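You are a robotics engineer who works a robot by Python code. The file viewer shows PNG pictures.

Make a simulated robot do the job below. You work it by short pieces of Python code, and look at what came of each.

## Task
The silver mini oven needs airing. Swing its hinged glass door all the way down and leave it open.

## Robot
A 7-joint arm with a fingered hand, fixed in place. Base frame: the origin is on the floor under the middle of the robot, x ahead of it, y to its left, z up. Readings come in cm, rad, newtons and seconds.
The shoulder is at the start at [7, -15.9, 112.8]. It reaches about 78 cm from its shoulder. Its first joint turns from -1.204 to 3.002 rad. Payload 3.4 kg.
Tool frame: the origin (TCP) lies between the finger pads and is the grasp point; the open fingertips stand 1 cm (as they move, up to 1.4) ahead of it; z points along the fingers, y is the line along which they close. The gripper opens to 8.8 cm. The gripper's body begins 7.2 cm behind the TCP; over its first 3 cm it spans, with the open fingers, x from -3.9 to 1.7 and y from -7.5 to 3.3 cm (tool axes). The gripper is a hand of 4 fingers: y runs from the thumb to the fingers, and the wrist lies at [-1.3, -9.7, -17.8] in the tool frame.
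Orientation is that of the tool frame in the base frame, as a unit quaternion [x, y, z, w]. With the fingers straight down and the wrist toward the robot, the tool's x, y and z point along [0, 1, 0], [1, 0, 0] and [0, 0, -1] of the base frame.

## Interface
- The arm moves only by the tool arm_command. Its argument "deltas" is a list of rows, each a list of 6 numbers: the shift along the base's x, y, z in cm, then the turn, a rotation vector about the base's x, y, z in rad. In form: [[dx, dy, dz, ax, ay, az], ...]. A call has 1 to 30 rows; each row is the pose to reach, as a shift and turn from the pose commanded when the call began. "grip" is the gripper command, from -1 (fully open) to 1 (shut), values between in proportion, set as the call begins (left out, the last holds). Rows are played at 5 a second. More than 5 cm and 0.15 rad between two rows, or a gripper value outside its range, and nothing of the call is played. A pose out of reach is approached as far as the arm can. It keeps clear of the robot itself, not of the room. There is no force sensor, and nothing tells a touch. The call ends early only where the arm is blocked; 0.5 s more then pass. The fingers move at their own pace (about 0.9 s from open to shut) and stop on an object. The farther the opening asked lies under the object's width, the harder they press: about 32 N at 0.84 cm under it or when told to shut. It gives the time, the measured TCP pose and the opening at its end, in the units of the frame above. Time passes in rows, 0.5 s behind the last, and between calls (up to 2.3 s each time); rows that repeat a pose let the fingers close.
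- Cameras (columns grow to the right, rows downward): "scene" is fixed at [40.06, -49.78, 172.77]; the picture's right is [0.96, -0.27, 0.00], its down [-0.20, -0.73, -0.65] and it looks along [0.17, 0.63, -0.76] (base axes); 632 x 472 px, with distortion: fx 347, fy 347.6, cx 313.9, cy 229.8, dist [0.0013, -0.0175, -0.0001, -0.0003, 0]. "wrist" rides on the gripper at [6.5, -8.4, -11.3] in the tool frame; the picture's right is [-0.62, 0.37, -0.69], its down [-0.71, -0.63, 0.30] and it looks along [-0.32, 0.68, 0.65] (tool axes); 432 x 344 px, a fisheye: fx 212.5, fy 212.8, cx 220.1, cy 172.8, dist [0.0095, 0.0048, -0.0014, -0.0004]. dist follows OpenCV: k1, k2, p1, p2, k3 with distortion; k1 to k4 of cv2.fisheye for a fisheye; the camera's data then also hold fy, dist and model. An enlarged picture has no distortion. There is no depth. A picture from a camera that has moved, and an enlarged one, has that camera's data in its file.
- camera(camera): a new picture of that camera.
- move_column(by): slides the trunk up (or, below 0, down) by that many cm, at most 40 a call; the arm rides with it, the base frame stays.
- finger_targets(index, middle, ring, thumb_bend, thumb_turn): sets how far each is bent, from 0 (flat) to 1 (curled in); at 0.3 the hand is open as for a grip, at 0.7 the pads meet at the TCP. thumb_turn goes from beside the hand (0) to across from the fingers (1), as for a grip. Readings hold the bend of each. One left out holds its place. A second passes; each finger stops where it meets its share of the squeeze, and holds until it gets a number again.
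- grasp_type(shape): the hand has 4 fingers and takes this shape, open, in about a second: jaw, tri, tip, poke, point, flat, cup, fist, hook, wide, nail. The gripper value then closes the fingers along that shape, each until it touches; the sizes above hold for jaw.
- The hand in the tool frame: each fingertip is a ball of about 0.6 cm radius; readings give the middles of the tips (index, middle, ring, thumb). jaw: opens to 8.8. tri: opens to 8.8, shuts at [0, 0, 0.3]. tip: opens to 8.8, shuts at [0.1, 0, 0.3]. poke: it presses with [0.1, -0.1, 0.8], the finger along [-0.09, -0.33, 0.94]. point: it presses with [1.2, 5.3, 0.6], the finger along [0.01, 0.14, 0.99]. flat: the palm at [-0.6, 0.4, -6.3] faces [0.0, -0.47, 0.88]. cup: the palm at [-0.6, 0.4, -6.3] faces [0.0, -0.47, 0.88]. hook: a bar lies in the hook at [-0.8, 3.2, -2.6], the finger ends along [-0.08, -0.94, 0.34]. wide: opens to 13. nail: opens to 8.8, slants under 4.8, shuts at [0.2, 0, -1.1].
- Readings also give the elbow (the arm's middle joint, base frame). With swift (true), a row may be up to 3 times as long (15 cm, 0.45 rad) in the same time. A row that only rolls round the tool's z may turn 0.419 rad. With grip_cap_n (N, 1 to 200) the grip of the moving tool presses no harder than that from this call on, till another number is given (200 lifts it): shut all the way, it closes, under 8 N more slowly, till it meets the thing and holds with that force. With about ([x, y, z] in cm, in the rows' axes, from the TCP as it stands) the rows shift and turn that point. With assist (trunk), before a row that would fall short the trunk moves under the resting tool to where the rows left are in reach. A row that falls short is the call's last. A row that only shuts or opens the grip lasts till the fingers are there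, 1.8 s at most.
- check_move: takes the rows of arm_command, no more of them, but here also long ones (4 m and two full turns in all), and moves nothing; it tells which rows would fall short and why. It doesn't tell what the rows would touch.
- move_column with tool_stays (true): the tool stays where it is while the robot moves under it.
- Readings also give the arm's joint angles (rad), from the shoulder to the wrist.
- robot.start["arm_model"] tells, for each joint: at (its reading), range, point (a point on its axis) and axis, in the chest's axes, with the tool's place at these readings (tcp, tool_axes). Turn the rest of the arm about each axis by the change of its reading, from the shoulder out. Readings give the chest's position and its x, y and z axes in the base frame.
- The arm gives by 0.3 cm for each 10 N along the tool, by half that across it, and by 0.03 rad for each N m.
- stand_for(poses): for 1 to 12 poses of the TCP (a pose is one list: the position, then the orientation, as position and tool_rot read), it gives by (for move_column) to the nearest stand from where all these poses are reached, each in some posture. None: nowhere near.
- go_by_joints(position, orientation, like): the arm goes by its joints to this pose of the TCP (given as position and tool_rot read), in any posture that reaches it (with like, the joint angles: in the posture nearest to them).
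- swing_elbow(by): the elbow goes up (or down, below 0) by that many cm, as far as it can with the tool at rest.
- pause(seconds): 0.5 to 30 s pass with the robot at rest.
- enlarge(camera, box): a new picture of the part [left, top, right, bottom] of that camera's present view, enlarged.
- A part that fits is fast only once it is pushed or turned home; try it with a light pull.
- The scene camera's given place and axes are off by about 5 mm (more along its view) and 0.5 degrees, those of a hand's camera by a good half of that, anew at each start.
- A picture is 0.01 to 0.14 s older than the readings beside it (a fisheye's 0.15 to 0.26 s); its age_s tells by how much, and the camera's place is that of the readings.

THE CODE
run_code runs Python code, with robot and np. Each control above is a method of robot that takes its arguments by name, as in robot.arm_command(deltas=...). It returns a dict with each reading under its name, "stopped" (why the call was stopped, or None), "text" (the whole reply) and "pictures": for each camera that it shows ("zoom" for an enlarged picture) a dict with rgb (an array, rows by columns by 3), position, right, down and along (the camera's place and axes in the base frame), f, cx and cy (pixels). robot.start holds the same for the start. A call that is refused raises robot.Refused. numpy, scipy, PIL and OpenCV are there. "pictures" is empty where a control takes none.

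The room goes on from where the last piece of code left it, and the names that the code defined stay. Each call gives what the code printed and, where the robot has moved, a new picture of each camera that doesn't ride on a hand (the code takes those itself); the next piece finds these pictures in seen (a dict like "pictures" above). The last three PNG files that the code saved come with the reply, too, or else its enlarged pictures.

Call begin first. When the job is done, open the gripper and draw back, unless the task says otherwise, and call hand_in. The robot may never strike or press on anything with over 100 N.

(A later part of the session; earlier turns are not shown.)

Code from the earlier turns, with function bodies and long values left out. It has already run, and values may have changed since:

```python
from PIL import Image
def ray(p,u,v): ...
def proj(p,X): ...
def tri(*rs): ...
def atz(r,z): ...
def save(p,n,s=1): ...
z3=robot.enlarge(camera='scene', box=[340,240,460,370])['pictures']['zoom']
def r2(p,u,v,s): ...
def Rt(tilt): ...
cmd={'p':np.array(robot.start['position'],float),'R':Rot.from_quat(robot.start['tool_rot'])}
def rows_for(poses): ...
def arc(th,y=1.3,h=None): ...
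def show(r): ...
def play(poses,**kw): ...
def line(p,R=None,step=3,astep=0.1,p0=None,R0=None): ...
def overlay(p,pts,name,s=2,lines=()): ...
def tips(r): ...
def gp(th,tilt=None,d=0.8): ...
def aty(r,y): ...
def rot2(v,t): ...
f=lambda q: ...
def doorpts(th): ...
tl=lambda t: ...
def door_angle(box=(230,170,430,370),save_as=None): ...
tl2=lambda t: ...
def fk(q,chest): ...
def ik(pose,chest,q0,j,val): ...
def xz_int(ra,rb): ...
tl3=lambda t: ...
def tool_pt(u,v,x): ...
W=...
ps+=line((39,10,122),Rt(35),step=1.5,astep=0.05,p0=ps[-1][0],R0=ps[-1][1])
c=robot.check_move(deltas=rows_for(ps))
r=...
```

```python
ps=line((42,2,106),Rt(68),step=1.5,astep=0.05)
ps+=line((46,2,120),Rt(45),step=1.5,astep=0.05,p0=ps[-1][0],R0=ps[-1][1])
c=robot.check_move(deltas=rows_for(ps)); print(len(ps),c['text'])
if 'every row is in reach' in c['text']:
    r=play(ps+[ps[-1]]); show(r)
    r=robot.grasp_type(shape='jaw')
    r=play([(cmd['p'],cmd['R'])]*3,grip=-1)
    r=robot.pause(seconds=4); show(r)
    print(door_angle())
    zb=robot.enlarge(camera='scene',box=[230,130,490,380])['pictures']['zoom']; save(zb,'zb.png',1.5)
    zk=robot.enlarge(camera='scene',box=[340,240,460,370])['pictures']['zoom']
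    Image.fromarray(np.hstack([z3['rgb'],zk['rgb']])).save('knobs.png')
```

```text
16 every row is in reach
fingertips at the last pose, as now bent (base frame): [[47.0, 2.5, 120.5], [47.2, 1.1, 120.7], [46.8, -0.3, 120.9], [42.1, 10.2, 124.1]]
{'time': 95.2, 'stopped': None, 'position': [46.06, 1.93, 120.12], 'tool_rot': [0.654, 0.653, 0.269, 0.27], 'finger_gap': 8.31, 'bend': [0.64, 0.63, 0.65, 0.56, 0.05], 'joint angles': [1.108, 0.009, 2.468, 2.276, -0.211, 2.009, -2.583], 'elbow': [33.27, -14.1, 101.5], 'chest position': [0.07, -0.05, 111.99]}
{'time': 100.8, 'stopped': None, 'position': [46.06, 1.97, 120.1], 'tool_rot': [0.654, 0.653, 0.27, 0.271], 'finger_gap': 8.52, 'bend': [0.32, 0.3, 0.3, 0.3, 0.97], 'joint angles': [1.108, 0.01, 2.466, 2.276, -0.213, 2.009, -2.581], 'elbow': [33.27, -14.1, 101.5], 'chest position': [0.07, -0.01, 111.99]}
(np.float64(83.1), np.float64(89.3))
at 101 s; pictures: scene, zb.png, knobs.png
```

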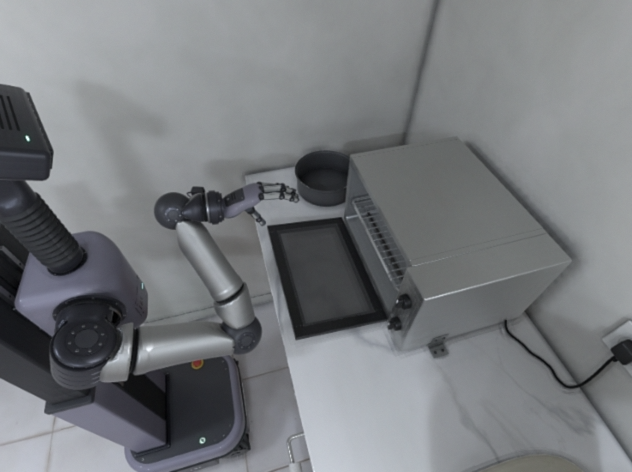

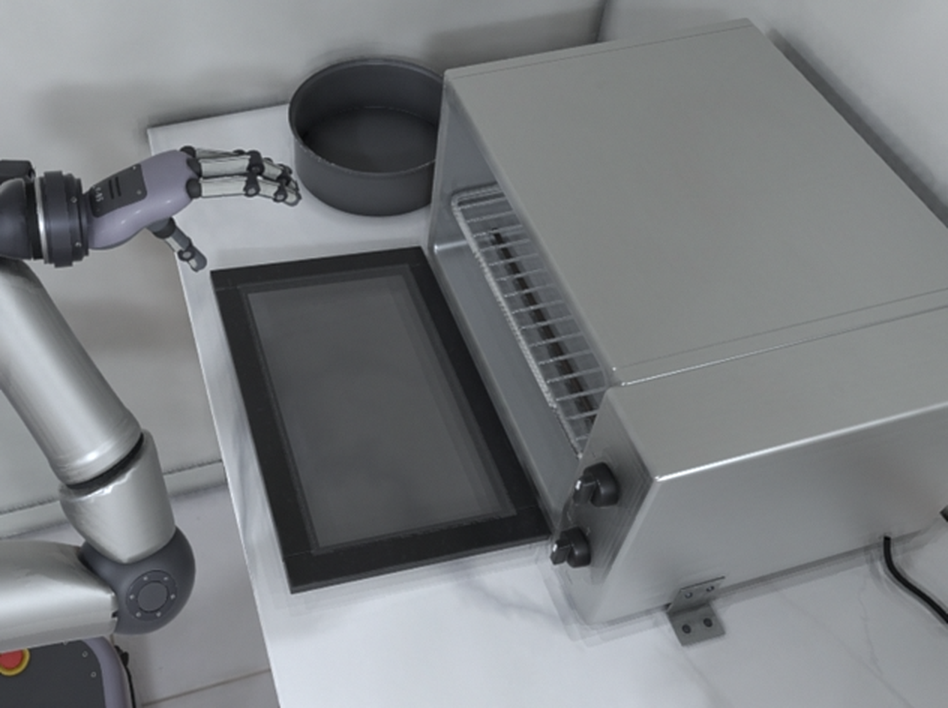

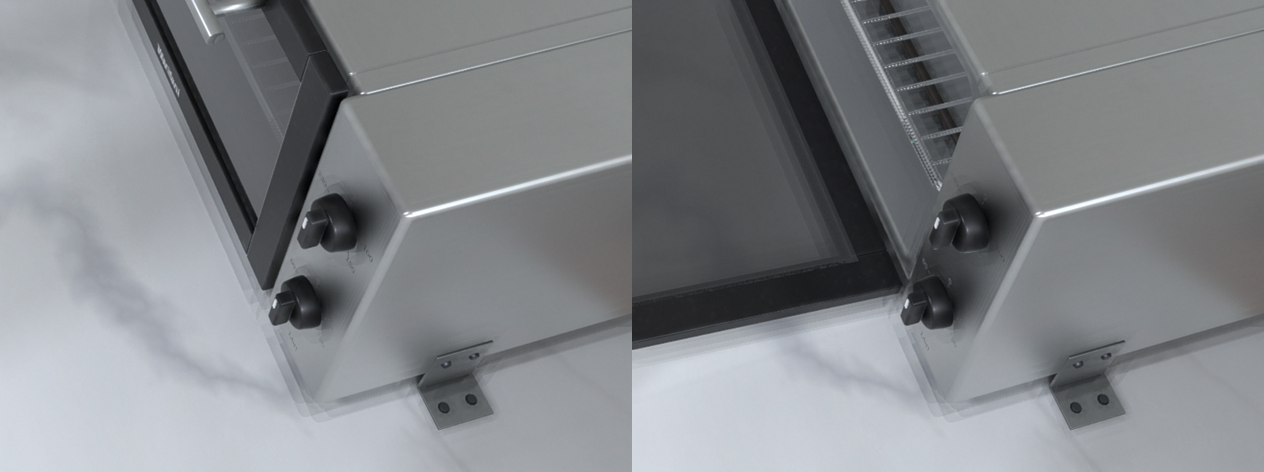

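Request:
hand_in()

```text
Handed in.
```

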